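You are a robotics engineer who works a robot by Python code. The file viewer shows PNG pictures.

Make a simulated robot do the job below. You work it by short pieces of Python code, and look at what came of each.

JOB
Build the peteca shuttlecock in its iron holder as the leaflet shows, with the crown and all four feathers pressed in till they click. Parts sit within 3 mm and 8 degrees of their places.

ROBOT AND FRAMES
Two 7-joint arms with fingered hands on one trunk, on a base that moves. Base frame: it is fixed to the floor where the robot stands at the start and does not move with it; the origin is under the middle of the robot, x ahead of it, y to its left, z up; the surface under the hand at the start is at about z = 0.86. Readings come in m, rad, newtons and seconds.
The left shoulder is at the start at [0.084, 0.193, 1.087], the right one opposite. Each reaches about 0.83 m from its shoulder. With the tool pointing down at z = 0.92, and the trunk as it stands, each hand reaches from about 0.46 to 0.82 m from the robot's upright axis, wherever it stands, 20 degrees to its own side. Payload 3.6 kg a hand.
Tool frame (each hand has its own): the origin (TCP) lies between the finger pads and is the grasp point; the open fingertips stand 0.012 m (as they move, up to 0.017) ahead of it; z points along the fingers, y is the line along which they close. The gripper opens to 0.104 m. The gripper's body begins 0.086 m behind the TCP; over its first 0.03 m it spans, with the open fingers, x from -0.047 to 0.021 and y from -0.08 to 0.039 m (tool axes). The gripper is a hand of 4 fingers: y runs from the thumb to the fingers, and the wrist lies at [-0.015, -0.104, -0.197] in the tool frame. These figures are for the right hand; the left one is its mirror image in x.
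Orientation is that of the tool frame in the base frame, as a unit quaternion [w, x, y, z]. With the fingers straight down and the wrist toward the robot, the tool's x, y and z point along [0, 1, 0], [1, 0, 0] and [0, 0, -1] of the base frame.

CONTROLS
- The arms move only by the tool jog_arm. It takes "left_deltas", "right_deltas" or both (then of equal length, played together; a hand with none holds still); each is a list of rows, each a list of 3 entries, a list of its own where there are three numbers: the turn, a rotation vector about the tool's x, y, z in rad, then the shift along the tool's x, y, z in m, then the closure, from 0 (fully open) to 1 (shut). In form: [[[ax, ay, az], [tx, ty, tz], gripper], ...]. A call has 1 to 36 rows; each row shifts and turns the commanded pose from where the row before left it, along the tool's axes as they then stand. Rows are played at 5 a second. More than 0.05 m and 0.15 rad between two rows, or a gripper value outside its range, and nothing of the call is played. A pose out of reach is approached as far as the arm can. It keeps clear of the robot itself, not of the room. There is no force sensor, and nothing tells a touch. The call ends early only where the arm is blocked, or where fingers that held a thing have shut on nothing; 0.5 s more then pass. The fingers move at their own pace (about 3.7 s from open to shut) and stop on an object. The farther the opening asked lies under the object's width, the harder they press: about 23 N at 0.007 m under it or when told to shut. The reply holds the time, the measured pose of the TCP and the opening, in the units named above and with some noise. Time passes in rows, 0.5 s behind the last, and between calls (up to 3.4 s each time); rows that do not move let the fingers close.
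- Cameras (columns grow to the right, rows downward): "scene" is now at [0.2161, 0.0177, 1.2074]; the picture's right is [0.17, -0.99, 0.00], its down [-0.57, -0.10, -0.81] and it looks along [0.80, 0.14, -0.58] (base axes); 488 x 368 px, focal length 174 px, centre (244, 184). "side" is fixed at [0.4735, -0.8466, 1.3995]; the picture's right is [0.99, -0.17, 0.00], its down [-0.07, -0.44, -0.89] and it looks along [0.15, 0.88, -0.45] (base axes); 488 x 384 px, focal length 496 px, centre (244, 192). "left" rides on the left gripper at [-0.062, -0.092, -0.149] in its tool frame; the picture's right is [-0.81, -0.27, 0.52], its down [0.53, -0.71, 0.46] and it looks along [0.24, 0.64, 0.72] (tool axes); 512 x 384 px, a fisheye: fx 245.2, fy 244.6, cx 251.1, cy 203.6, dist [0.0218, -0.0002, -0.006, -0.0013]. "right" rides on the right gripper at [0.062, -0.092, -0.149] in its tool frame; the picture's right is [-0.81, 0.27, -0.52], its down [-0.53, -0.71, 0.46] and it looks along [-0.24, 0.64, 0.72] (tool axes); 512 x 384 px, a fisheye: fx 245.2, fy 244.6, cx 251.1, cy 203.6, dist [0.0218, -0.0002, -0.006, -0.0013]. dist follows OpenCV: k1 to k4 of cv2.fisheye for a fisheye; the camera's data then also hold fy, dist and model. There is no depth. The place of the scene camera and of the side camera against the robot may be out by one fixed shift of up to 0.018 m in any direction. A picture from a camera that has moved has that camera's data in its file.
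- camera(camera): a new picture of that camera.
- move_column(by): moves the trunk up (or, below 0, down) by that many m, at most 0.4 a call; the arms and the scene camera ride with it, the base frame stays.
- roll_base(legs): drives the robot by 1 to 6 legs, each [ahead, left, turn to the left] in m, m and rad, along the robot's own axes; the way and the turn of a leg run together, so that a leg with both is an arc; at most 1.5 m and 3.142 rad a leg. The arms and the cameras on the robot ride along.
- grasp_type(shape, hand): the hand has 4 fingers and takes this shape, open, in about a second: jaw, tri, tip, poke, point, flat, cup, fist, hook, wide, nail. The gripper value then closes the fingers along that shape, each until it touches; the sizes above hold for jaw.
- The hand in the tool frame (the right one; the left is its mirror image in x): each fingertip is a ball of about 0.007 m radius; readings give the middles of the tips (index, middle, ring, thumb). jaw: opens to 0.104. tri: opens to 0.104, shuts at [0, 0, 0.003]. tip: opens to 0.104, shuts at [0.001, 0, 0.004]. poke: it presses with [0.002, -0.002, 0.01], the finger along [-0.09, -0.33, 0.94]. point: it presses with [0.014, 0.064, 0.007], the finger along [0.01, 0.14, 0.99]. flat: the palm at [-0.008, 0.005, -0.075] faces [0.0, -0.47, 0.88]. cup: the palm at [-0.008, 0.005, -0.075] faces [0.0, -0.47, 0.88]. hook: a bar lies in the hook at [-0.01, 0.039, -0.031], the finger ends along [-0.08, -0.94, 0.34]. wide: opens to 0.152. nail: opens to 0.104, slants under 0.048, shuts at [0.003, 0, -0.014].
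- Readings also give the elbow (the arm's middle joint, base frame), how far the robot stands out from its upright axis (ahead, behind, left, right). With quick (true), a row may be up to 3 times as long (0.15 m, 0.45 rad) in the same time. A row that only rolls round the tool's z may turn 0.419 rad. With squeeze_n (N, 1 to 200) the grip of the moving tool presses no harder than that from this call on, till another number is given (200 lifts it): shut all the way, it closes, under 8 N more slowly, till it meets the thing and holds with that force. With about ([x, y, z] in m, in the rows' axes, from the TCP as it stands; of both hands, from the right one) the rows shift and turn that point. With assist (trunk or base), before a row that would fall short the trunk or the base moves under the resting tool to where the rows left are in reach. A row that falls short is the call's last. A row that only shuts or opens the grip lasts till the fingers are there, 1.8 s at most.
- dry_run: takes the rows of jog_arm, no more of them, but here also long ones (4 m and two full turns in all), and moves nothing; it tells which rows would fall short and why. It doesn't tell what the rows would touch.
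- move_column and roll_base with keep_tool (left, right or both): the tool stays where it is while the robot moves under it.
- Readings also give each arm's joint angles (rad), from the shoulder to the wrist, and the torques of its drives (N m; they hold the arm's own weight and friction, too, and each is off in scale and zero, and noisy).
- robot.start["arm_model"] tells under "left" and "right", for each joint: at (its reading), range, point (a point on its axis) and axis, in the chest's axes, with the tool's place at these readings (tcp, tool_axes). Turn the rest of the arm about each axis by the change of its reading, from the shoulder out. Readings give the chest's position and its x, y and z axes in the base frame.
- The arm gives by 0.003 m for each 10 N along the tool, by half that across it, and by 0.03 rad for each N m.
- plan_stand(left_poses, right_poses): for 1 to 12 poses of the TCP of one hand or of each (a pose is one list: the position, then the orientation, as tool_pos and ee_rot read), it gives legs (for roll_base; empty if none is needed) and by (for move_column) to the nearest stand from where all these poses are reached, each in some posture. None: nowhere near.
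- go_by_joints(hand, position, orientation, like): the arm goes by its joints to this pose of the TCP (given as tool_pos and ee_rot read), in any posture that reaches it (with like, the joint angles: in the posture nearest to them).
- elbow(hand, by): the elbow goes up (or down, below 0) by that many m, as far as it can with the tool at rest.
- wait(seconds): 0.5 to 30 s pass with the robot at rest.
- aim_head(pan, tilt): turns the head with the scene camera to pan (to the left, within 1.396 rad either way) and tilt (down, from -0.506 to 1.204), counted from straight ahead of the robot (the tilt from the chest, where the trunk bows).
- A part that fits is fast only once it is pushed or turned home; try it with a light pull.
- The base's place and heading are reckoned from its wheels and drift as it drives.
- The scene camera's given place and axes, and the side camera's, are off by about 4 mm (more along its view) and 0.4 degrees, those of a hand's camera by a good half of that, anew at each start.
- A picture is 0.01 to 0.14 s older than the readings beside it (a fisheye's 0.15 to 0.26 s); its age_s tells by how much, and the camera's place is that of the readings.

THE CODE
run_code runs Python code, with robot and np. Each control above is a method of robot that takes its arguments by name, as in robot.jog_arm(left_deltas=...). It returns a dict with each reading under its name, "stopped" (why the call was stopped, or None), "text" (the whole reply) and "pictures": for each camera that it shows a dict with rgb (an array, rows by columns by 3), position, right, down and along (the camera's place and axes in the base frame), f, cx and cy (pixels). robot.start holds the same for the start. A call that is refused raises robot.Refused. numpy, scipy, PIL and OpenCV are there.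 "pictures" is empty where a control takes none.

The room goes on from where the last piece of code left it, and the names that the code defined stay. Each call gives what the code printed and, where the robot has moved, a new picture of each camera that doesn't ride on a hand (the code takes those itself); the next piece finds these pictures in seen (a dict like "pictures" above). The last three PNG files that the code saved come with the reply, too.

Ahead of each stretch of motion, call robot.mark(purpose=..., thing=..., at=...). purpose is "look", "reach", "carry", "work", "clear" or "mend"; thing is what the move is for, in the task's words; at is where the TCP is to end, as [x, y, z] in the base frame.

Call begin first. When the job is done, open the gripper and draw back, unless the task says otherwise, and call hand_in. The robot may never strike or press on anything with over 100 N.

Request:
begin()

```text
The code runs in /workdir/runs/start0.
t: 0.0
left_tool_pos: [0.4523, 0.337, 1.077]
left_ee_rot: [0.0, 0.707, 0.707, 0.0]
left_grip_width: 0.1038
left_shape: jaw
left_fingertips: [[-0.0061, 0.0585, 0.0026], [0.0108, 0.0598, 0.0038], [0.0276, 0.06, -0.0004], [0.0004, -0.0593, 0.0026]]
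left_joint angles: [0.572, 1.836, 0.499, 2.054, 1.677, -1.321, 0.616]
left_joint torques: [5.27, 7.89, 9.4, -3.01, -0.49, 0.75, 0.08]
left_elbow: [0.111, 0.4924, 1.1803]
right_tool_pos: [0.4049, -0.1157, 1.1838]
right_ee_rot: [0.0, 0.707, 0.707, 0.0]
right_grip_width: 0.1039
right_shape: jaw
right_fingertips: [[0.0059, 0.0582, 0.0033], [-0.0109, 0.0596, 0.0038], [-0.0282, 0.0587, 0.0005], [-0.0003, -0.0593, 0.002]]
right_joint angles: [2.665, 0.696, -1.047, 2.016, -1.473, 2.011, -1.827]
right_joint torques: [10.0, -2.04, 4.66, -3.03, -0.58, -0.21, -0.02]
right_elbow: [0.3001, -0.3729, 1.2219]
trunk travel left (down, up): [-0.317, 0.219]
robot x, y, heading: [0.0013, 0.0009, -0.003]
stands out: [0.528, 0.281, 0.563, 0.447]
chest position: [0.0671, 0.0002, 1.0983]
chest axes: [[0.8349, 0.0, -0.5504], [0.0, 1.0, 0.0], [0.5504, 0.0, 0.8349]]
head pan, tilt: [0.173, 0.623]
at 0 s; pictures: scene, side
```

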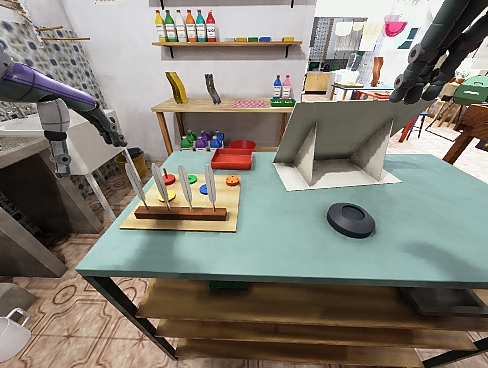

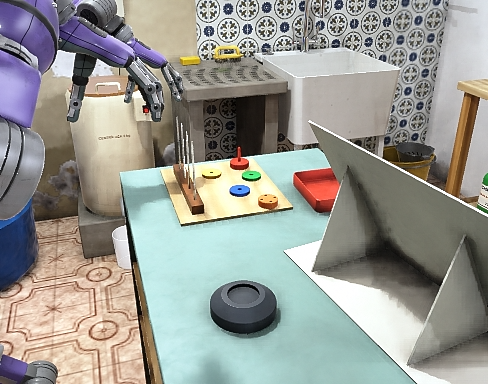

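```python
import numpy as np, cv2, json
from PIL import Image
print(robot.start.keys())
print(robot.start['arm_model'])
def save(p,name,scale=2,box=None):
    im=Image.fromarray(p['rgb'] if isinstance(p,dict) else p)
    if box: im=im.crop(box)
    im=im.resize((int(im.width*scale),int(im.height*scale)),Image.LANCZOS); im.save(name)
P={}
for c in ['scene','side','left','right']:
    r=robot.camera(camera=c)
    P[c]=r['pictures'][c]
    print(c,{k:v for k,v in P[c].items() if k!='rgb'})
save(P['scene'],'a.png',3);save(P['left'],'b.png',2);save(P['right'],'c.png',2)
```

```text
dict_keys(['stopped', 'text', 't', 'left_tool_pos', 'left_ee_rot', 'left_grip_width', 'left_shape', 'left_fingertips', 'left_joint angles', 'left_joint torques', 'left_elbow', 'right_tool_pos', 'right_ee_rot', 'right_grip_width', 'right_shape', 'right_fingertips', 'right_joint angles', 'right_joint torques', 'right_elbow', 'trunk travel left (down, up)', 'robot x, y, heading', 'stands out', 'chest position', 'chest axes', 'head pan, tilt', 'pictures', 'arm_model'])
{'left': {'at': [0.57194, 1.83556, 0.49899, 2.05495, 1.67813, -1.32156, 0.6168], 'range': [[-1.15192, 2.96706], [-0.40143, 2.56563], [-2.56563, 2.56563], [0.03491, 2.51327], [-2.86234, 2.86234], [-2.00713, 2.00713], [-3.00197, 3.00197]], 'point': [[0.02, 0.1246, 0.0], [0.02, 0.1926, 0.0], [0.0067, 0.2829, 0.0206], [-0.01, 0.4901, 0.0938], [0.0389, 0.4617, 0.1722], [0.1365, 0.352, 0.3019], [0.1883, 0.352, 0.2834]], 'axis': [[0.0, -1.0, 0.0], [0.8408, 0.0, 0.5413], [0.1416, -0.9652, -0.22], [0.8611, 0.2297, -0.4536], [-0.4981, 0.56, -0.662], [-0.1935, -0.816, -0.5447], [-0.942, -0.0006, 0.3356]], 'slides': [False, False, False, False, False, False, False], 'tcp': [0.3322, 0.3371, 0.1947], 'tool_axes': [[-0.0007, 1.0, -0.0002], [0.8349, 0.0006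, 0.5504], [0.5504, 0.0002, -0.8349]]}, 'right': {'at': [2.66547, 0.69656, -1.04667, 2.01568, -1.47288, 2.00992, -1.82753], 'range': [[-1.15192, 2.96706], [-0.40143, 2.56563], [-2.56563, 2.56563], [0.03491, 2.51327], [-2.86234, 2.86234], [-2.00713, 2.00713], [-3.00197, 3.00197]], 'point': [[0.02, -0.1246, 0.0], [0.02, -0.1926, 0.0], [0.0529, -0.2527, 0.0638], [0.1241, -0.3734, 0.2338], [0.1012, -0.3013, 0.2939], [0.0379, -0.1298, 0.3643], [0.0898, -0.1298, 0.3458]], 'axis': [[0.0, -1.0, 0.0], [0.8888, 0.0, -0.4583], [0.3515, -0.6416, 0.6818], [-0.9166, -0.3839, 0.1114], [-0.323, 0.8756, 0.3592], [-0.3239, 0.2544, -0.9112], [0.9422, -0.0005, -0.3351]], 'slides': [False, False, False, False, False, False, False], 'tcp': [0.2338, -0.1149, 0.2572], 'tool_axes': [[0.0007, 1.0, 0.0003], [0.8346, -0.0007, 0.5508], [0.5508, -0.0001, -0.8346]]}}
scene {'position': array([0.2161, 0.0177, 1.2074]), 'right': array([ 0.1713, -0.9852,  0.    ]), 'down': array([-0.5749, -0.1   , -0.8121]), 'along': array([ 0.8001,  0.1391, -0.5835]), 'f': 174.0, 'cx': 244.0, 'cy': 184.0, 'age_s': 0.085}
side {'position': array([ 0.4735, -0.8466,  1.3995]), 'right': array([ 0.9862, -0.1657,  0.    ]), 'down': array([-0.0746, -0.4441, -0.8928]), 'along': array([ 0.1479,  0.8805, -0.4504]), 'f': 496.5, 'cx': 244.0, 'cy': 192.0, 'age_s': 0.069}
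left {'position': array([0.3591, 0.2762, 1.2262]), 'right': array([-0.2746, -0.8097, -0.5186]), 'down': array([-0.7126,  0.5335, -0.4556]), 'along': array([ 0.6455,  0.2444, -0.7236]), 'f': 245.2, 'cx': 251.1, 'cy': 203.6, 'fy': 244.6, 'dist': array([ 0.0218, -0.0002, -0.006 , -0.0013]), 'model': 'fisheye', 'age_s': 0.243}
right {'position': array([ 0.3121, -0.0532,  1.3316]), 'right': array([ 0.2747, -0.8103,  0.5176]), 'down': array([-0.7129, -0.5328, -0.4558]), 'along': array([ 0.6452, -0.2438, -0.7241]), 'f': 245.2, 'cx': 251.1, 'cy': 203.6, 'fy': 244.6, 'dist': array([ 0.0218, -0.0002, -0.006 , -0.0013]), 'model': 'fisheye', 'age_s': 0.208}
at 0 s; pictures: a.png, b.png, c.png
```

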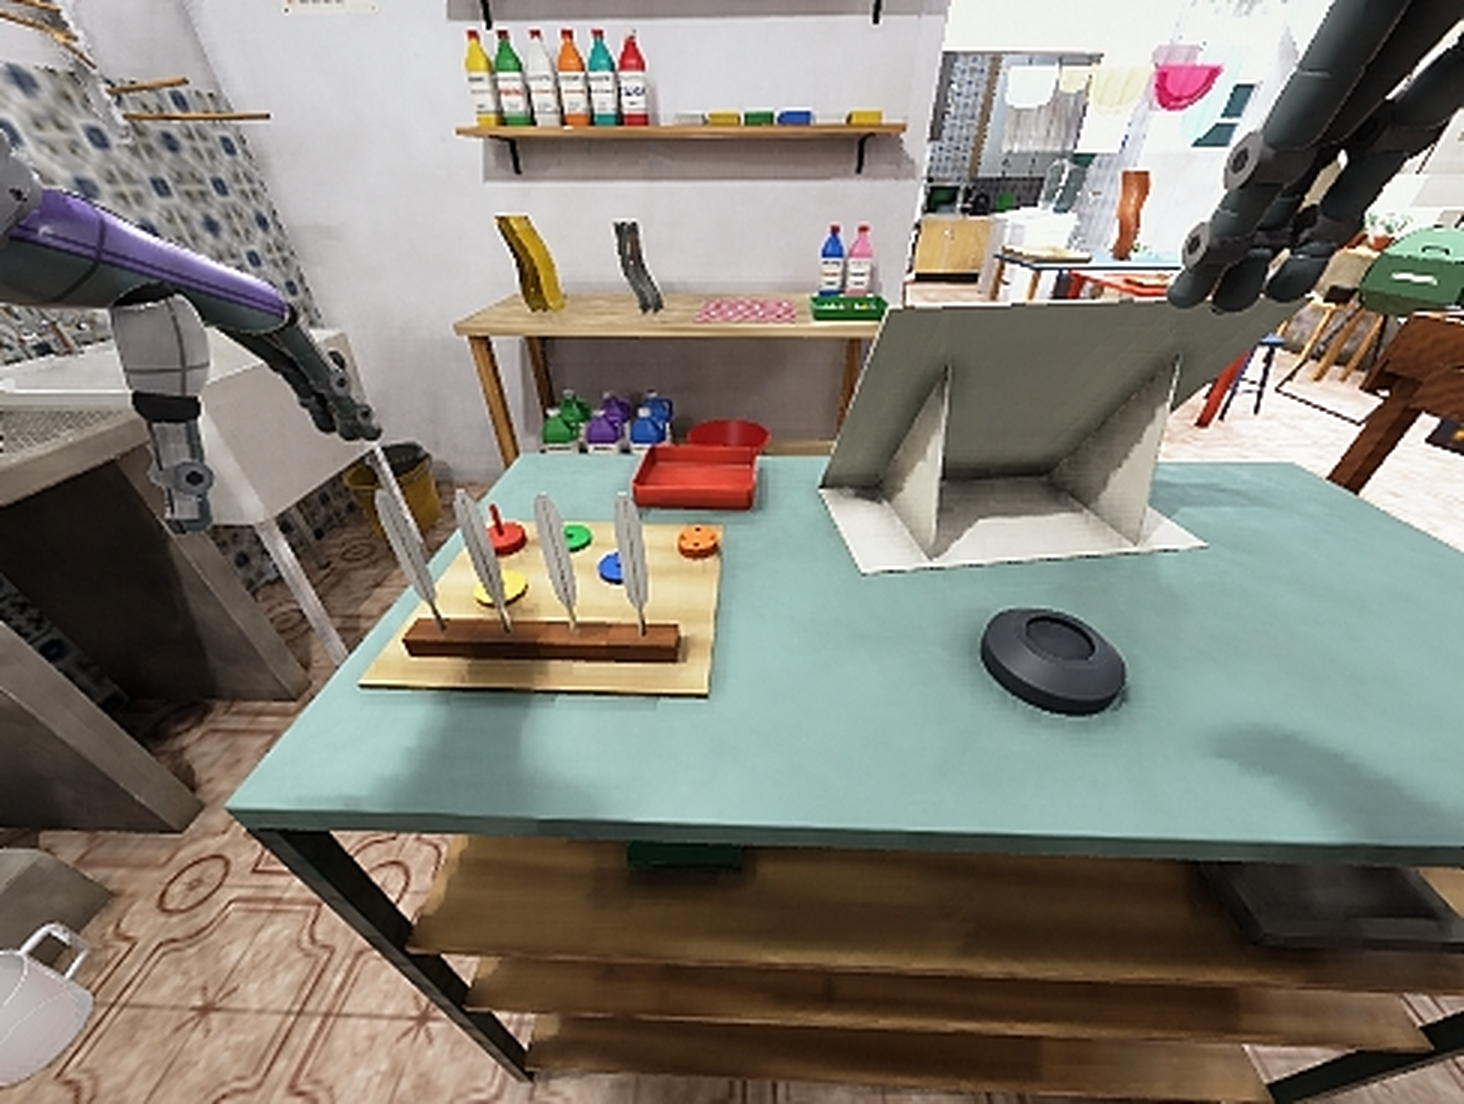

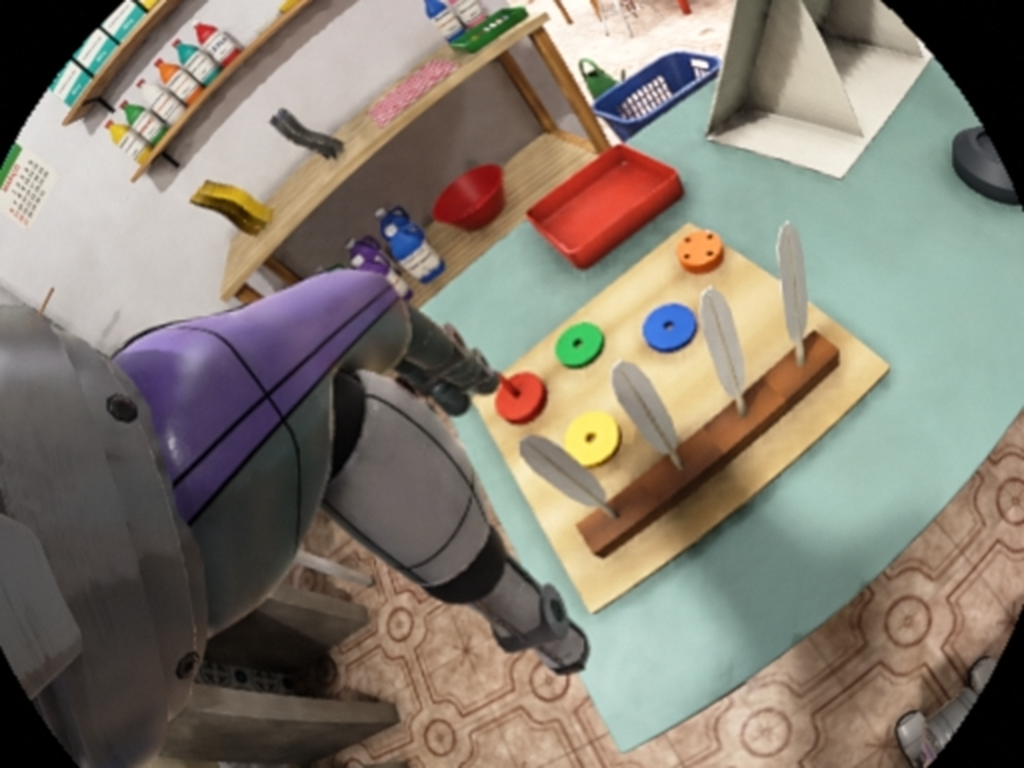

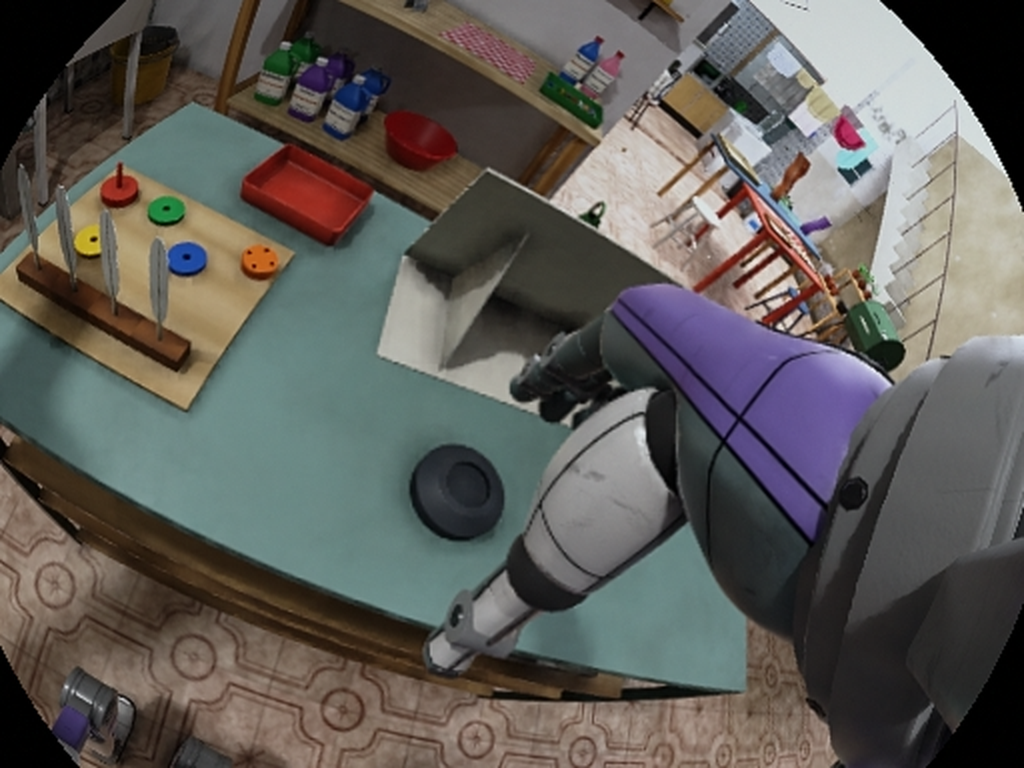

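```python
from scipy.spatial.transform import Rotation as Rot
def ray(p,u,v):
    if p.get('model')=='fisheye':
        K=np.array([[p['f'],0,p['cx']],[0,p['fy'],p['cy']],[0,0,1.]])
        x,y=(u-p['cx'])/p['f'],(v-p['cy'])/p['fy']
        td=np.hypot(x,y); th=td
        k=p['dist']
        for _ in range(20):
            th=td/(1+k[0]*th**2+k[1]*th**4+k[2]*th**6+k[3]*th**8)
        s=np.sin(th)/max(td,1e-9)
        d=x*s*p['right']+y*s*p['down']+np.cos(th)*p['along']
    else:
        d=(u-p['cx'])/p['f']*p['right']+(v-p['cy'])/p['f']*p['down']+p['along']
    return np.array(p['position'],float),d/np.linalg.norm(d)
def proj(p,X):
    X=np.atleast_2d(X)-p['position']
    x,y,z=X@p['right'],X@p['down'],X@p['along']
    if p.get('model')=='fisheye':
        r=np.hypot(x,y); th=np.arctan2(r,z);k=p['dist']
        td=th*(1+k[0]*th**2+k[1]*th**4+k[2]*th**6+k[3]*th**8)
        o=np.stack([p['cx']+p['f']*td*x/np.maximum(r,1e-9),p['cy']+p['fy']*td*y/np.maximum(r,1e-9)],1)
    else:
        o=np.stack([p['cx']+p['f']*x/z,p['cy']+p['f']*y/z],1)
    return o if len(o)>1 else o[0]
def onz(p,u,v,z):
    o,d=ray(p,u,v); return o+d*(z-o[2])/d[2]
def tri(obs):
    A=np.zeros((3,3));b=np.zeros(3);rs=[]
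    for p,u,v in obs:
        o,d=ray(p,u,v);M=np.eye(3)-np.outer(d,d);A+=M;b+=M@o;rs.append((o,M))
    X=np.linalg.solve(A,b)
    return X,[round(float(np.linalg.norm(M@(X-o))),4) for o,M in rs]
np.set_printoptions(precision=4,suppress=True)
save(P['side'],'a.png',3)
save(P['side'],'b.png',8,(150,100,310,240))
save(P['left'],'c.png',6,(230,90,450,310))
print('stand top left',tri([(P['scene'],888/3,306/3),(P['side'],309,121),(P['right'],487/2,170/2)]))
print('stand base front-left',tri([(P['scene'],863/3,573/3),(P['side'],284,251),(P['right'],378/2,354/2),(P['left'],841/2,177/2)]))
print('stand base back-left',tri([(P['scene'],820/3,489/3),(P['right'],404/2,256/2),(P['left'],708/2,137/2)]))
print('holder',tri([(P['scene'],1060/3,636/3),(P['side'],243,293),(P['right'],468/2,485/2)]))
print('crown',tri([(P['scene'],698/3,538/3),(P['side'],268,199),(P['right'],260/2,260/2),(P['left'],700/2,248/2)]))
print('stand base front right',onz(P['scene'],1208/3,546/3,0.86))
print('table corners',onz(P['scene'],228/3,806/3,0.86),onz(P['scene'],520/3,455/3,0.86),onz(P['scene'],1296/3,464/3,0.86),onz(P['right'],745/2,690/2,0.86))
```

```text
stand top left (array([ 0.73  , -0.0298,  1.1173]), [0.0027, 0.0039, 0.0062])
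stand base front-left (array([ 0.691 , -0.0446,  0.8565]), [0.0053, 0.0051, 0.0078, 0.0059])
stand base back-left (array([0.8721, 0.0097, 0.8604]), [0.0072, 0.0043, 0.0052])
holder (array([ 0.5821, -0.2019,  0.8864]), [0.0029, 0.0028, 0.0045])
crown (array([0.6987, 0.1441, 0.8747]), [0.0048, 0.0051, 0.0068, 0.0047])
stand base front right [ 0.7987 -0.441   0.86  ]
table corners [0.3421 0.3875 0.86  ] [0.8886 0.4657 0.86  ] [ 1.0579 -0.689   0.86  ] [ 0.5086 -0.7717  0.86  ]
at 0 s; pictures: a.png, b.png, c.png
```

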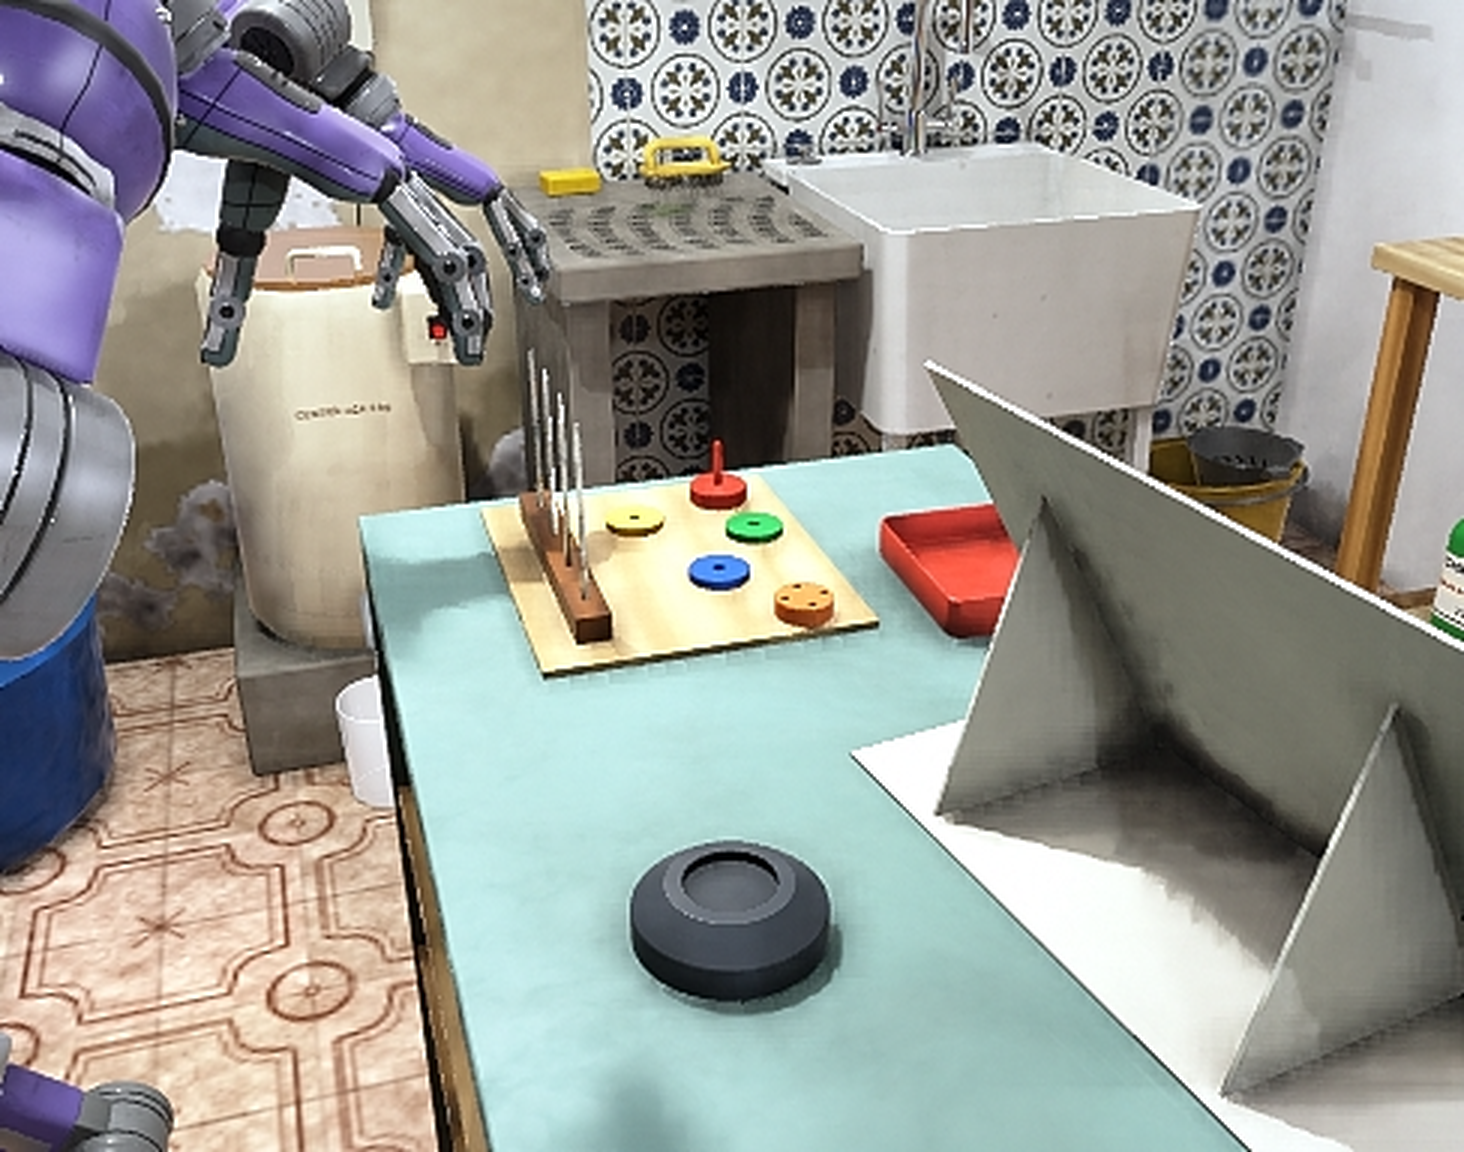

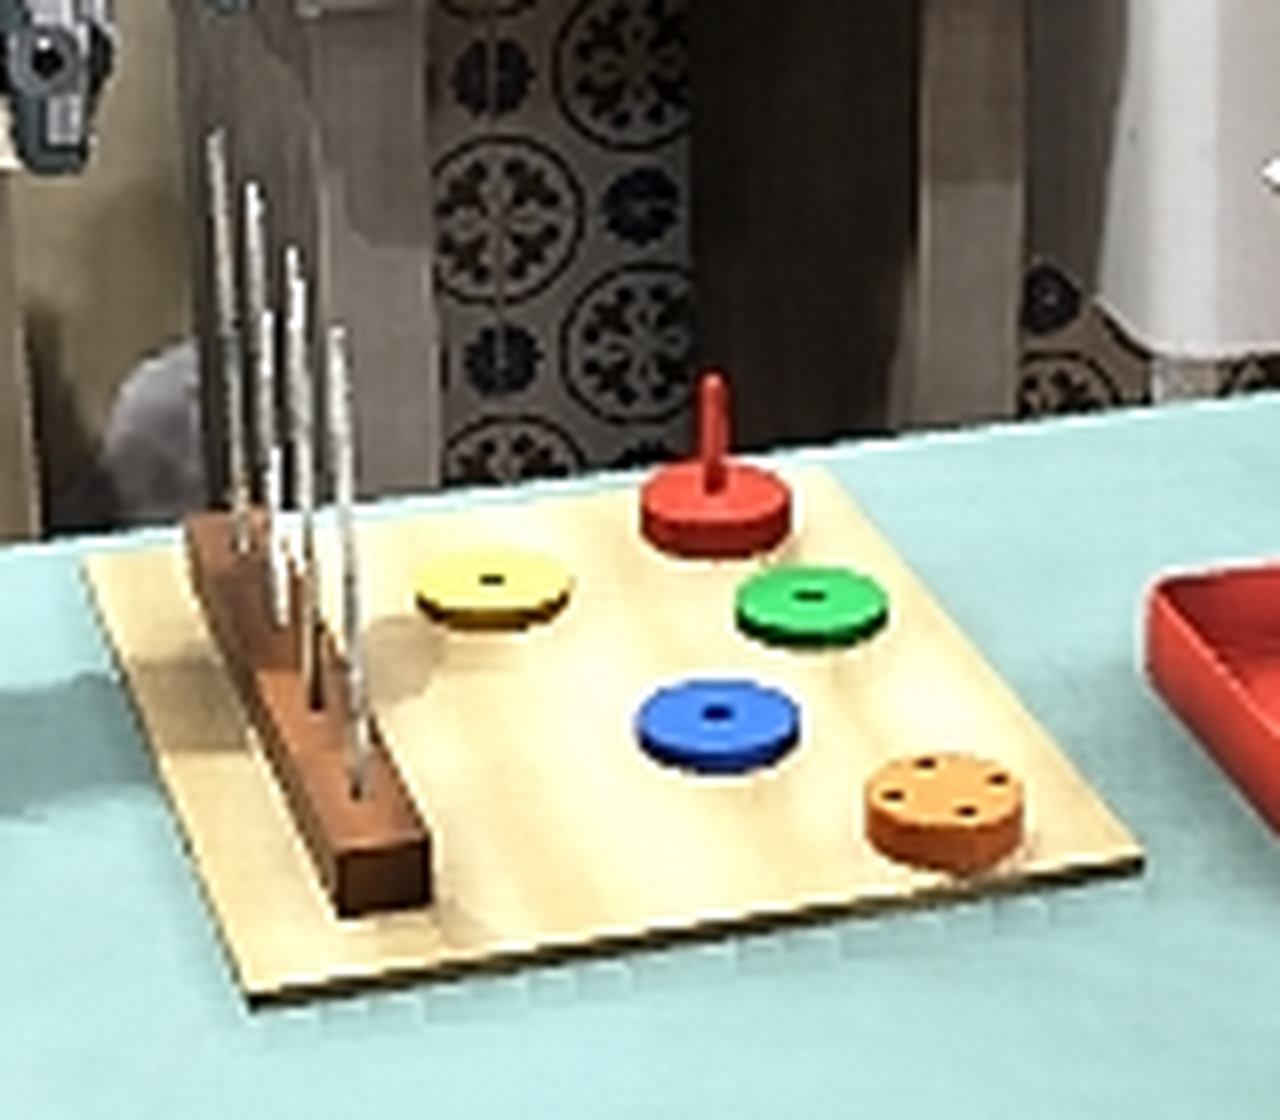

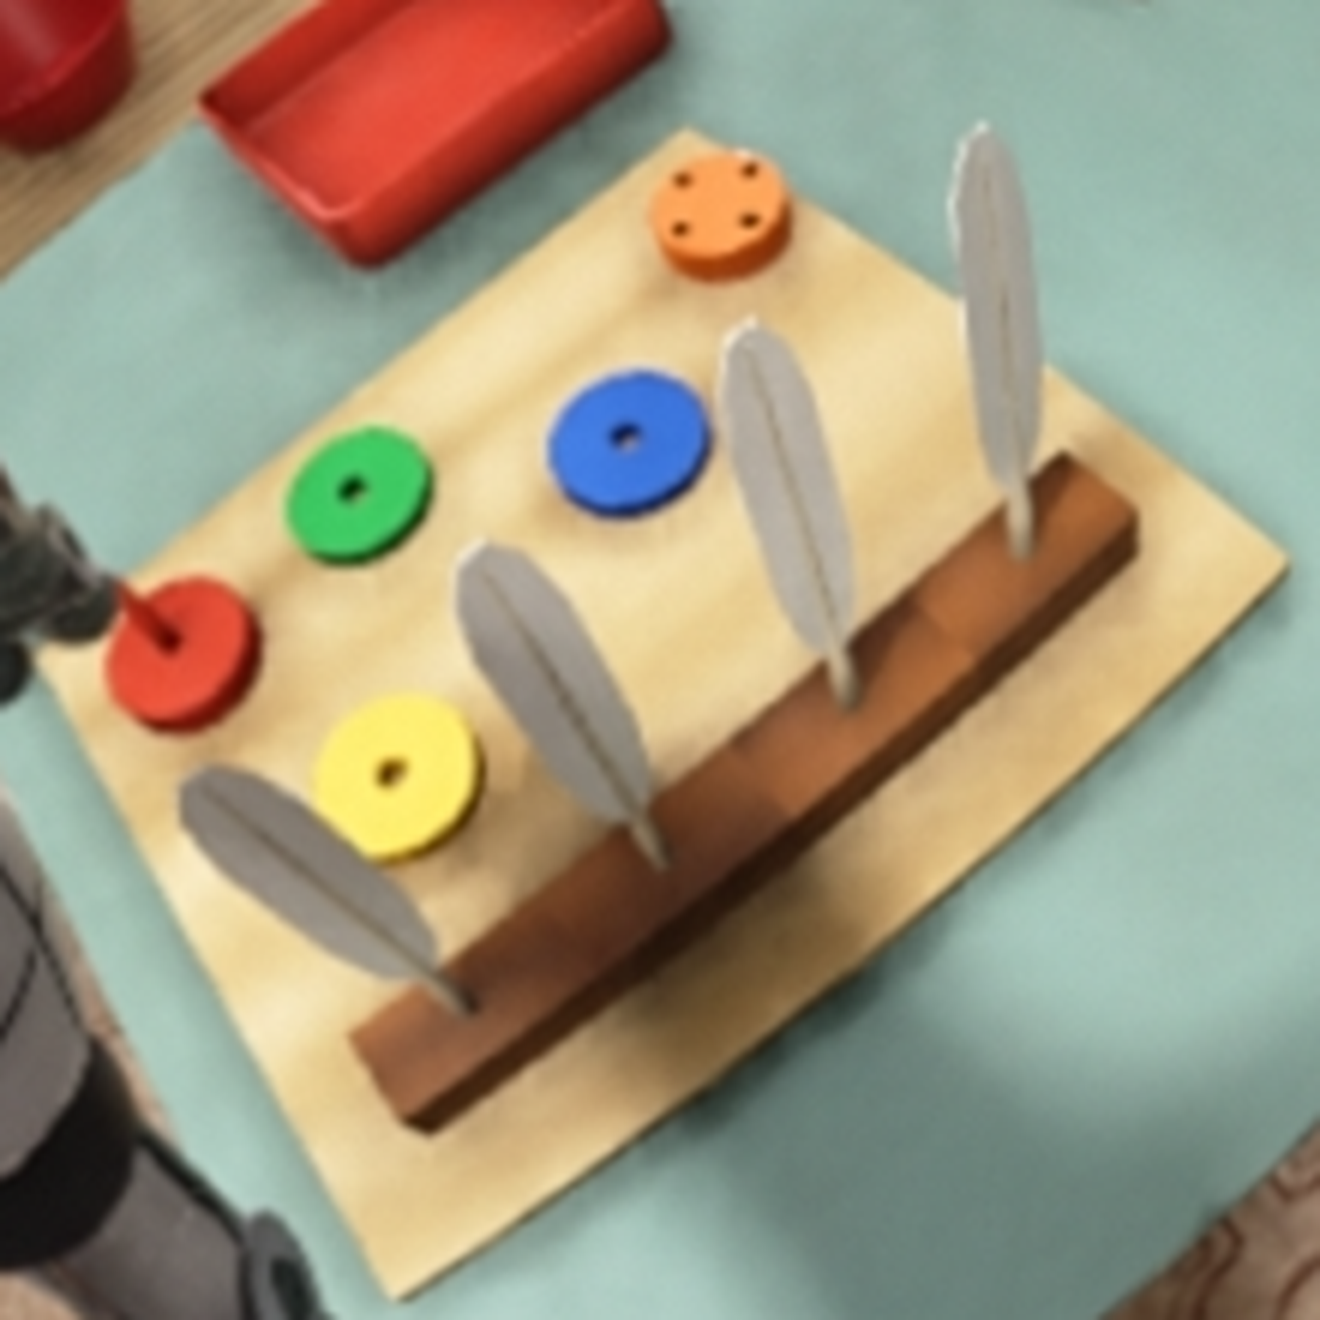

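```python
print('wheel L',onz(P['right'],125/2,705/2,0.08),onz(P['right'],95/2,680/2,0.2),onz(P['left'],910/2,715/2,0.2))
print('tri wheel',tri([(P['right'],88/2,690/2),(P['left'],915/2,730/2)]))
print('table leg foot',onz(P['scene'],528/3,1080/3,0.0))
print('sink leg', onz(P['right'],128/2,137/2,0.0))
print('sink corner',tri([(P['side'],1200/3,210/3),(P['scene'],345/3,332/3)]))
print('bench corner',tri([(P['side'],1373/3,248/3),(P['scene'],455/3,324/3),(P['left'],222/2,290/2)]))
print('bench corner2',tri([(P['right'],598/2,135/2),(P['left'],546/2,16/2)]))
AM=robot.start['arm_model']
def fk_chest(h,q):
    m=AM[h];R=np.eye(3);t=np.zeros(3);pts=[];axs=[]
    for i in range(7):
        p=R@np.array(m['point'][i])+t;a=R@np.array(m['axis'][i]);a/=np.linalg.norm(a)
        pts.append(p);axs.append(a)
        Ri=Rot.from_rotvec(a*(q[i]-m['at'][i])).as_matrix()
        R=Ri@R;t=Ri@(t-p)+p
    return R@np.array(m['tcp'])+t,R@np.array(m['tool_axes']).T,np.array(pts),np.array(axs)
def fk(h,q,ch):
    p,R,pts,axs=fk_chest(h,q);c,C=ch
    return c+C@p,C@R,c+pts@C.T,axs@C.T
def chest(r): return np.array(r['chest position']),np.array(r['chest axes']).T
S=robot.start
for h in ['left','right']:
    o=fk(h,S[h+'_joint angles'],chest(S));print(o[0],o[1],o[2])
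def q2R(q): return Rot.from_quat([q[1],q[2],q[3],q[0]]).as_matrix()
def R2q(R):
    q=Rot.from_matrix(R).as_quat();return [float(q[3]),float(q[0]),float(q[1]),float(q[2])]
print([x for x in dir(robot) if not x.startswith('_')])
```

```text
wheel L [0.0878 0.0907 0.08  ] [0.119  0.1553 0.2   ] [0.1221 0.1152 0.2   ]
tri wheel (array([0.1166, 0.1366, 0.318 ]), [0.003, 0.003])
table leg foot [0.3464 0.3812 0.    ]
sink leg [1.6139 1.4575 0.    ]
sink corner (array([1.6256, 1.4219, 0.8382]), [0.0023, 0.0023])
bench corner (array([1.7676, 1.1485, 0.8479]), [0.0065, 0.0116, 0.0165])
bench corner2 (array([ 1.9468, -0.1813,  0.8575]), [0.0121, 0.0121])
[0.452  0.3377 1.0783] [[-0.001   1.      0.0014]
 [ 1.      0.0009  0.0013]
 [ 0.0013  0.0014 -1.    ]] [[0.0838 0.1248 1.0873]
 [0.0838 0.1928 1.0873]
 [0.084  0.2831 1.1119]
 [0.1104 0.4903 1.1823]
 [0.1944 0.4619 1.2208]
 [0.3473 0.3523 1.2754]
 [0.3804 0.3524 1.2315]]
[ 0.4038 -0.1147  1.184 ] [[ 0.0013  1.     -0.0002]
 [ 1.     -0.0013 -0.0013]
 [-0.0014 -0.0002 -1.    ]] [[ 0.0838 -0.1244  1.0873]
 [ 0.0838 -0.1924  1.0873]
 [ 0.1464 -0.2525  1.1224]
 [ 0.2996 -0.3731  1.2251]
 [ 0.3135 -0.3009  1.2879]
 [ 0.2994 -0.1293  1.3814]
 [ 0.3325 -0.1294  1.3373]]
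['Refused', 'start']
at 0 s; pictures: none, as the robot has not moved
```

```python
im=P['right']['rgb'].copy(); im=cv2.resize(im,None,fx=3,fy=3,interpolation=cv2.INTER_CUBIC)
for x in np.arange(-0.1,0.51,0.1):
    for y in np.arange(-0.4,0.41,0.1):
        u=proj(P['right'],[x,y,0.0]); c=(int((u[0]+.5)*3),int((u[1]+.5)*3))
        cv2.circle(im,c,3,(0,255,0),-1); cv2.putText(im,'%.1f,%.1f'%(x,y),c,0,0.4,(255,255,0),1)
Image.fromarray(im[600:,:900]).save('a.png')
CAM={'left':dict(p=np.array([-0.062,-0.092,-0.149])),'right':dict(p=np.array([0.062,-0.092,-0.149]))}
for h in CAM:
    R=q2R(S[h+'_ee_rot']); p=P[h]
    CAM[h]['R']=R.T@np.stack([p['right'],p['down'],p['along']],1)
    print(h,R.T@(p['position']-S[h+'_tool_pos']),CAM[h]['R'])
Rd=np.array([[0,1,0],[1,0,0],[0,0,-1.]])
def Rz(a): return Rot.from_euler('z',a,degrees=True).as_matrix()
def Ry(a): return Rot.from_euler('y',a,degrees=True).as_matrix()
def Rx(a): return Rot.from_euler('x',a,degrees=True).as_matrix()
for h,cp in [('right',[0.95,-0.15,1.4]),('right',[1.05,-0.15,1.35]),('left',[1.0,0.05,1.25])]:
    R=Ry(55)@Rd
    tcp=np.array(cp)-R@CAM[h]['p']
    print(h,tcp,R@CAM[h]['R'][:,2])
    r=robot.plan_stand(**{h+'_poses':[list(map(float,tcp))+R2q(R)]}); print(r['text'])
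```

```text
left [-0.0608 -0.0932 -0.1492] [[-0.8097  0.5335  0.2444]
 [-0.2746 -0.7126  0.6455]
 [ 0.5186  0.4556  0.7236]]
right [ 0.0625 -0.0928 -0.1478] [[-0.8103 -0.5328 -0.2438]
 [ 0.2747 -0.7129  0.6452]
 [-0.5176  0.4558  0.7241]]
right [ 0.8807 -0.212   1.2392] [-0.2231 -0.2438 -0.9438]
legs: None
by: None
right [ 0.9807 -0.212   1.1892] [-0.2231 -0.2438 -0.9438]
legs: None
by: None
left [0.9307 0.112  1.0892] [-0.2225  0.2444 -0.9438]
legs: [[1.2, 0.525, 0.0], [0.0, 0.0, 1.571]]
by: 0.1
at 0 s; pictures: scene, side, a.png
```

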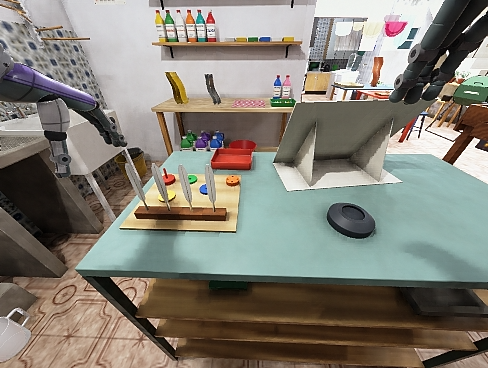

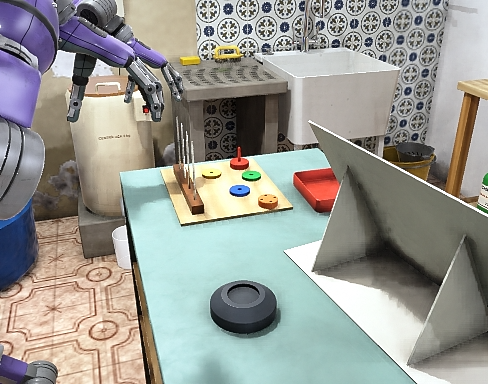

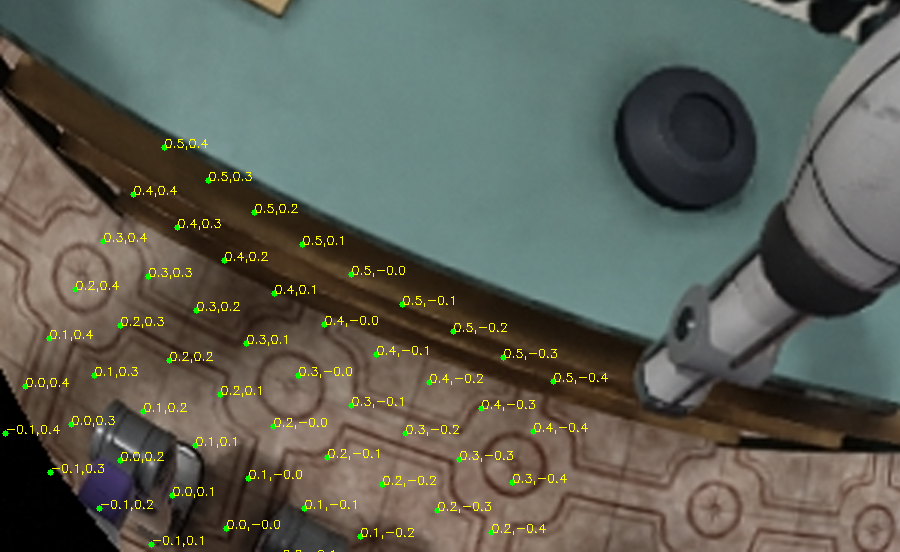

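```python
from scipy.optimize import minimize, least_squares
def orth(M):
    U,_,V=np.linalg.svd(M);return U@V
for h in CAM: CAM[h]['R']=orth(CAM[h]['R'])
def camof(h,p,R):
    c=dict(P[h]);c.pop('rgb');Rc=R@CAM[h]['R'];c.update(position=p+R@CAM[h]['p'],right=Rc[:,0],down=Rc[:,1],along=Rc[:,2]);return c
polyL=np.array([(0,290),(50,305),(110,350),(150,322),(340,265),(390,275),(500,380),(465,415),(450,410),(520,560),(590,650),(570,678),(490,640),(400,570),(330,520),(205,640),(150,768),(0,768)])/2
polyR=np.array([(1024,335),(940,345),(890,375),(830,340),(660,283),(620,290),(510,385),(550,425),(520,540),(425,650),(445,678),(520,650),(600,590),(680,530),(790,650),(840,768),(1024,768)])/2
DT={}
for h,pl in [('left',polyL),('right',polyR)]:
    m=np.zeros((384,512),np.uint8);cv2.circle(m,(251,204),272,1,-1);cv2.fillPoly(m,[pl.astype(np.int32)],0)
    m=np.pad(m,400)
    DT[h]=cv2.distanceTransform(m,cv2.DIST_L2,5)-cv2.distanceTransform(1-m,cv2.DIST_L2,5)
from scipy.ndimage import map_coordinates
B0=np.array([0.872,0.008,0.862]);Bu=np.array([0.262,-0.965,0]);Bv=np.array([0.73,-0.03,1.117])-B0;Lv=np.linalg.norm(Bv);Bv/=Lv;Lu=0.41
Bn=np.cross(Bv,Bu);Bn*=np.sign(Bn[2]);print(Bn,Lv)
G=np.array([B0+a*Lu*Bu+b*Lv*Bv for a in np.linspace(.04,.96,7) for b in np.linspace(.05,.95,5)])
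def dboard(X):
    d=X-B0;a=np.clip(d@Bu,0,Lu);b=np.clip(d@Bv,0,Lv)
    return np.linalg.norm(d-np.outer(a,Bu)-np.outer(b,Bv),axis=1)
HP=np.array([[0.01,0.07,0.01],[-0.04,0.07,0.01],[0,-0.068,0.01],[0.02,0.06,-0.06],[-0.047,0.06,-0.06],[0,-0.08,-0.06],[0.062,-0.092,-0.149]])
def bodypts(h,q,ch):
    p,R,pts,axs=fk(h,q,ch);hp=HP*([-1,1,1] if h=='left' else 1)
    X=[p+hp@R.T];r=[np.full(len(hp),0.01)]
    for a,b in [(1,3),(3,5)]:
        X.append(np.linspace(pts[a],pts[b],6));r.append(np.full(6,0.06))
    return np.vstack(X),np.concatenate(r),p,R
def chb(x,y,a):
    c,C=chest(S);R=Rz(np.degrees(a));return R@c+[x,y,0],R@C
tn=np.array([np.cos(0.143),np.sin(0.143)]);td=tn@[0.3421,0.3875];print(td)
def cost(v,h,verbose=False):
    q=v[:7];ch=chb(*v[7:])
    X,r,p,R=bodypts(h,q,ch);c=camof(h,p,R)
    uv=proj(c,G);vis=map_coordinates(DT[h],[uv[:,1]+400,uv[:,0]+400],order=1,mode='nearest')
    d=max((c['position']-B0)@Bn,0.01);rr=np.linalg.norm(G-c['position'],axis=1)
    res=rr**2/d/245*1000
    cl=dboard(X)-r
    kn=np.array([[0.17,0.2,0],[0.17,-0.2,0]])@Rz(np.degrees(v[9])).T; kc=td-(kn[:,:2]+v[7:9])@tn
    J=np.sqrt(np.mean(res**2))+0.002*np.mean(np.minimum(vis-5,0)**2)*5+3000*np.sum(np.minimum(cl-0.04,0)**2)+20000*np.sum(np.minimum(kc-0.04,0)**2)+0.5*v[8]**2
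    if verbose: print('res',res.mean(),res.max(),'d',d,'vis',(vis>0).mean(),'cl',cl.min(),kc,'cam',c['position'],'tcp',p,'\n',R)
    return J
rng=np.random.default_rng(0);best={}
for h in ['left','right']:
    b=[(lo+0.15,hi-0.15) for lo,hi in AM[h]['range']]+[(0,0.3),(-0.4,0.3),(-0.5,0.6)]
    b[3]=(0.35,2.3)
    out=[]
    for k in range(6):
        q0=np.array([2.3,0.2,0,0.5,0,0,0.])+rng.normal(0,1,7)*[.2,.2,.7,.1,1,1.2,1.2]
        o=minimize(cost,np.r_[q0,0.17,0,0.14],args=(h,),bounds=b,method='SLSQP',options=dict(maxiter=60));out.append((o.fun,o.x))
    out.sort(key=lambda x:x[0]);best[h]=out
    for f,x in out[:3]: print(h,f,x);cost(x,h,True)
```

```text
[0.836  0.227  0.4994] 0.294334843333235
0.39383199299915805
left 3.7825988403983137 [ 2.3754  0.2738 -0.935   0.6031 -0.9728  1.8571 -0.461   0.2166 -0.2106
  0.1443]
res 3.240788372935326 6.520347514222104 d 0.2179581784065684 vis 0.9428571428571428 cl 0.038655697910151034 [0.0397 0.0392] cam [0.8785 0.0611 1.2634] tcp [ 0.8177 -0.107   1.2128] 
 [[-0.8424 -0.4822  0.2404]
 [-0.2132 -0.1113 -0.9706]
 [ 0.4949 -0.869  -0.0091]]
left 5.611352440551124 [ 2.111   0.0133 -0.4163  0.5336  1.5206 -1.5836  1.8571  0.1723  0.0046
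  0.0742]
res 3.5537257294704387 6.854517447634535 d 0.2284854260851761 vis 0.7714285714285715 cl 0.03711110323555478 [0.0393 0.0668] cam [0.9007 0.1425 1.2104] tcp [ 0.8498 -0.0193  1.1347] 
 [[-0.9831  0.1784 -0.0423]
 [ 0.0114 -0.1714 -0.9851]
 [-0.1829 -0.9689  0.1665]]
left 6.719693189353459 [ 2.1691  0.3378  0.3003  0.7022  0.3584 -0.3853 -1.1166  0.1     0.0714
 -0.2639]
res 5.947688091132577 10.511171950430498 d 0.2253309647937641 vis 0.8285714285714286 cl 0.283483089447294 [0.0494 0.2077] cam [0.8386 0.2787 1.246 ] tcp [0.9919 0.3478 1.3249] 
 [[-0.2177  0.3197  0.9222]
 [ 0.8659 -0.3728  0.3336]
 [ 0.4504  0.8711 -0.1957]]
right 3.91693267724607 [ 2.4562  0.3198 -1.0963  0.5668  1.171  -1.6939  0.4389  0.1923 -0.0673
  0.1285]
res 3.082740943531842 6.206481575679476 d 0.1597981861589648 vis 0.7428571428571429 cl 0.04264648642477673 [0.0402 0.046 ] cam [ 0.8467 -0.1406  1.2918] tcp [ 0.8972 -0.185   1.1187] 
 [[ 0.081   0.9705 -0.2269]
 [ 0.9884 -0.0489  0.1435]
 [ 0.1282 -0.2359 -0.9633]]
right 7.928202093612762 [ 2.4298  0.0924  0.3496  0.6243  1.3056 -0.7359 -0.5762  0.1788  0.04
  0.1359]
res 6.4344190701454 11.285897350310645 d 0.15794346462569683 vis 0.7142857142857143 cl 0.12088189856519588 [0.0398 0.0426] cam [ 0.7481 -0.114   1.4412] tcp [ 0.8928 -0.0365  1.5281] 
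 [[-0.849   0.2354  0.473 ]
 [ 0.4024 -0.292   0.8676]
 [ 0.3424  0.927   0.1532]]
right 40.290234653393206 [ 2.5542  0.2895 -0.2684  0.4632  1.741   1.817   2.3177  0.1682  0.0187
  0.227 ]
res 6.525588924581125 12.019710591491574 d 0.09898135366652626 vis 0.2571428571428571 cl 0.1533626115674838 [0.0721 0.0386] cam [ 0.7604 -0.2022  1.3427] tcp [ 0.7117 -0.3783  1.3763] 
 [[ 0.0329  0.6798 -0.7327]
 [ 0.1545 -0.7277 -0.6682]
 [-0.9874 -0.0913 -0.129 ]]
at 0 s; pictures: none, as the robot has not moved
```

```python
import time,pickle
def snap(c,n=8):
    ps=[];rs=[]
    for i in range(n):
        r=robot.camera(camera=c);ps.append(r['pictures'][c]);rs.append(r)
    p=dict(ps[-1]);p['f32']=np.mean([x['rgb'].astype(np.float32) for x in ps],0);p['rgb']=np.clip(p['f32']+.5,0,255).astype(np.uint8)
    for k in ['position','right','down','along']: p[k]=np.mean([x[k] for x in ps],0)
    p['sd']=np.std([x['position'] for x in ps],0);p['cam']=c;p['noise']=float(np.std(ps[0]['rgb'].astype(float)-ps[-1]['rgb']))
    p['r']={k:v for k,v in rs[-1].items() if k!='pictures'}
    return p
t0=time.time()
V={}
for c in ['scene','side','left','right']:
    V[c+'0']=snap(c);print(c,V[c+'0']['position'],V[c+'0']['sd'],V[c+'0']['noise'],time.time()-t0)
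print(V['left0']['r'])
h='right'
def cost2(v,h):
    q=v[:7];ch=chb(*v[7:]);X,r,p,R=bodypts(h,q,ch);c=camof(h,p,R)
    uv=proj(c,G);vis=map_coordinates(DT[h],[uv[:,1]+400,uv[:,0]+400],order=1,mode='nearest')
    return cost(v,h)+0.05*np.mean(np.minimum(vis-5,0)**2)
b=[(lo+0.1,hi-0.1) for lo,hi in AM[h]['range']]+[(0,0.3),(-0.4,0.3),(-0.5,0.6)];b[3]=(0.35,2.3)
for y in [0,-0.1,-0.2]:
    o=minimize(cost2,[2.456,0.32,-1.096,0.567,-1.97,1.694,-2.7,0.19,y,0.13],args=(h,),bounds=b,method='SLSQP',options=dict(maxiter=100));print(o.x);cost(o.x,h,True)
```

```text
scene [0.2161 0.0177 1.2074] [0. 0. 0.] 1.078219095754265 2.055450677871704
side [ 0.4735 -0.8466  1.3995] [0. 0. 0.] 1.1441237990325077 3.680389404296875
left [0.3591 0.2762 1.2262] [0. 0. 0.] 1.3722647864085815 7.332412004470825
right [ 0.3121 -0.0532  1.3316] [0. 0. 0.] 5.391491217225278 11.363951683044434
{'stopped': None, 'text': 'taken', 'taken': ''}
[ 2.4541  0.4795 -1.0524  0.6062 -1.825   1.5952 -2.7368  0.1815 -0.0567
  0.1316]
res 3.729046071034766 6.817468327616475 d 0.14333549253708563 vis 0.8571428571428571 cl 0.04408057301258616 [0.05   0.0545] cam [ 0.8318 -0.2089  1.3148] tcp [ 0.8978 -0.2177  1.1414] 
 [[ 0.0625  0.988  -0.1412]
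 [ 0.9408 -0.011   0.3389]
 [ 0.3333 -0.1539 -0.9301]]
[ 2.4699  0.3611 -1.0251  0.5643 -1.8688  1.604  -2.6626  0.1866 -0.1025
  0.1184]
res 3.6849783682731445 6.637987980527285 d 0.1528604327464616 vis 0.8857142857142857 cl 0.052308344228082504 [0.0489 0.0587] cam [ 0.8362 -0.207   1.3258] tcp [ 0.8999 -0.2156  1.1515] 
 [[ 0.076   0.9858 -0.1495]
 [ 0.9383 -0.0199  0.3453]
 [ 0.3374 -0.1665 -0.9265]]
[ 2.48    0.4112 -0.9585  0.6638 -1.8793  1.5741 -2.4906  0.2054 -0.2022
  0.1423]
res 4.427044242397324 8.32774611078156 d 0.15887134510941175 vis 0.8 cl 0.08080010100955823 [0.0492 0.0495] cam [ 0.848  -0.3035  1.362 ] tcp [ 0.9221 -0.2951  1.1918] 
 [[ 0.1247  0.9902 -0.0623]
 [ 0.8781 -0.0808  0.4717]
 [ 0.462  -0.1135 -0.8795]]
at 0 s; pictures: none, as the robot has not moved
```

```python
ft=tri([(P['side'],192.25-.5,140.6-.5),(P['left'],393.7-.5,110.3-.5)]);print('feather top',ft)
assert ft[0][2]<1.03
LOG=[]
CMD={h:[np.array(S[h+'_tool_pos']),Rd.copy(),0.0] for h in ['left','right']}
last=S
def brief(r,hs=('left','right')):
    print('t',r.get('t'),'stopped',r.get('stopped'),'base',r.get('robot x, y, heading'),'chest',r.get('chest position'))
    for h in hs:
        if h+'_tool_pos' in r:
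            dR=Rot.from_matrix(q2R(r[h+'_ee_rot'])@CMD[h][1].T).as_rotvec()
            print(h,r[h+'_tool_pos'],'err mm',np.round((np.array(r[h+'_tool_pos'])-CMD[h][0])*1000,1),'deg',np.round(np.degrees(dR),2),'w',r[h+'_grip_width'],'q',r[h+'_joint angles'],'tau',r[h+'_joint torques'])
def sync(r,hs=('left','right')):
    for h in hs: CMD[h][0]=np.array(r[h+'_tool_pos']);CMD[h][1]=q2R(r[h+'_ee_rot'])
robot.mark(purpose='look',thing='leaflet',at=[0.9,-0.18,1.15])
r=robot.roll_base(legs=[[0.177,-0.092,0.13]]);last=r;LOG.append(r);sync(r)
print(r['text'])
```

```text
feather top (array([0.532 , 0.1501, 1.0258]), [0.0048, 0.0048])
t: 5.8
left_tool_pos: [0.5606, 0.3159, 1.0773]
left_ee_rot: [0.0, 0.668, 0.744, 0.0]
left_grip_width: 0.1038
left_shape: jaw
left_fingertips: [[-0.0061, 0.0585, 0.0026], [0.0108, 0.0598, 0.0038], [0.0276, 0.06, -0.0004], [0.0004, -0.0593, 0.0026]]
left_joint angles: [0.572, 1.836, 0.499, 2.054, 1.677, -1.321, 0.616]
left_joint torques: [5.38, 7.55, 9.03, -3.43, -0.38, 0.76, 0.07]
left_elbow: [0.208, 0.4337, 1.1832]
right_tool_pos: [0.5617, -0.1377, 1.1839]
right_ee_rot: [0.0, 0.67, 0.743, 0.0]
right_grip_width: 0.1039
right_shape: jaw
right_fingertips: [[0.0059, 0.0582, 0.0033], [-0.0109, 0.0596, 0.0038], [-0.0282, 0.0587, 0.0005], [-0.0003, -0.0593, 0.002]]
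right_joint angles: [2.665, 0.696, -1.047, 2.016, -1.473, 2.011, -1.827]
right_joint torques: [9.73, -1.84, 4.97, -3.13, -0.54, -0.11, 0.0]
right_elbow: [0.4877, -0.4037, 1.2257]
trunk travel left (down, up): [-0.317, 0.219]
robot x, y, heading: [0.1507, -0.067, 0.107]
stands out: [0.528, 0.281, 0.563, 0.447]
chest position: [0.2148, -0.0595, 1.097]
chest axes: [[0.8303, 0.0875, -0.5503], [-0.1048, 0.9945, 0.0], [0.5473, 0.0577, 0.8349]]
head pan, tilt: [0.173, 0.623]
stopped in leg 1: the robot was blocked (the scanner: something stands in the base's way); the commanded pose is now the measured one
at 6 s; pictures: scene, side
```

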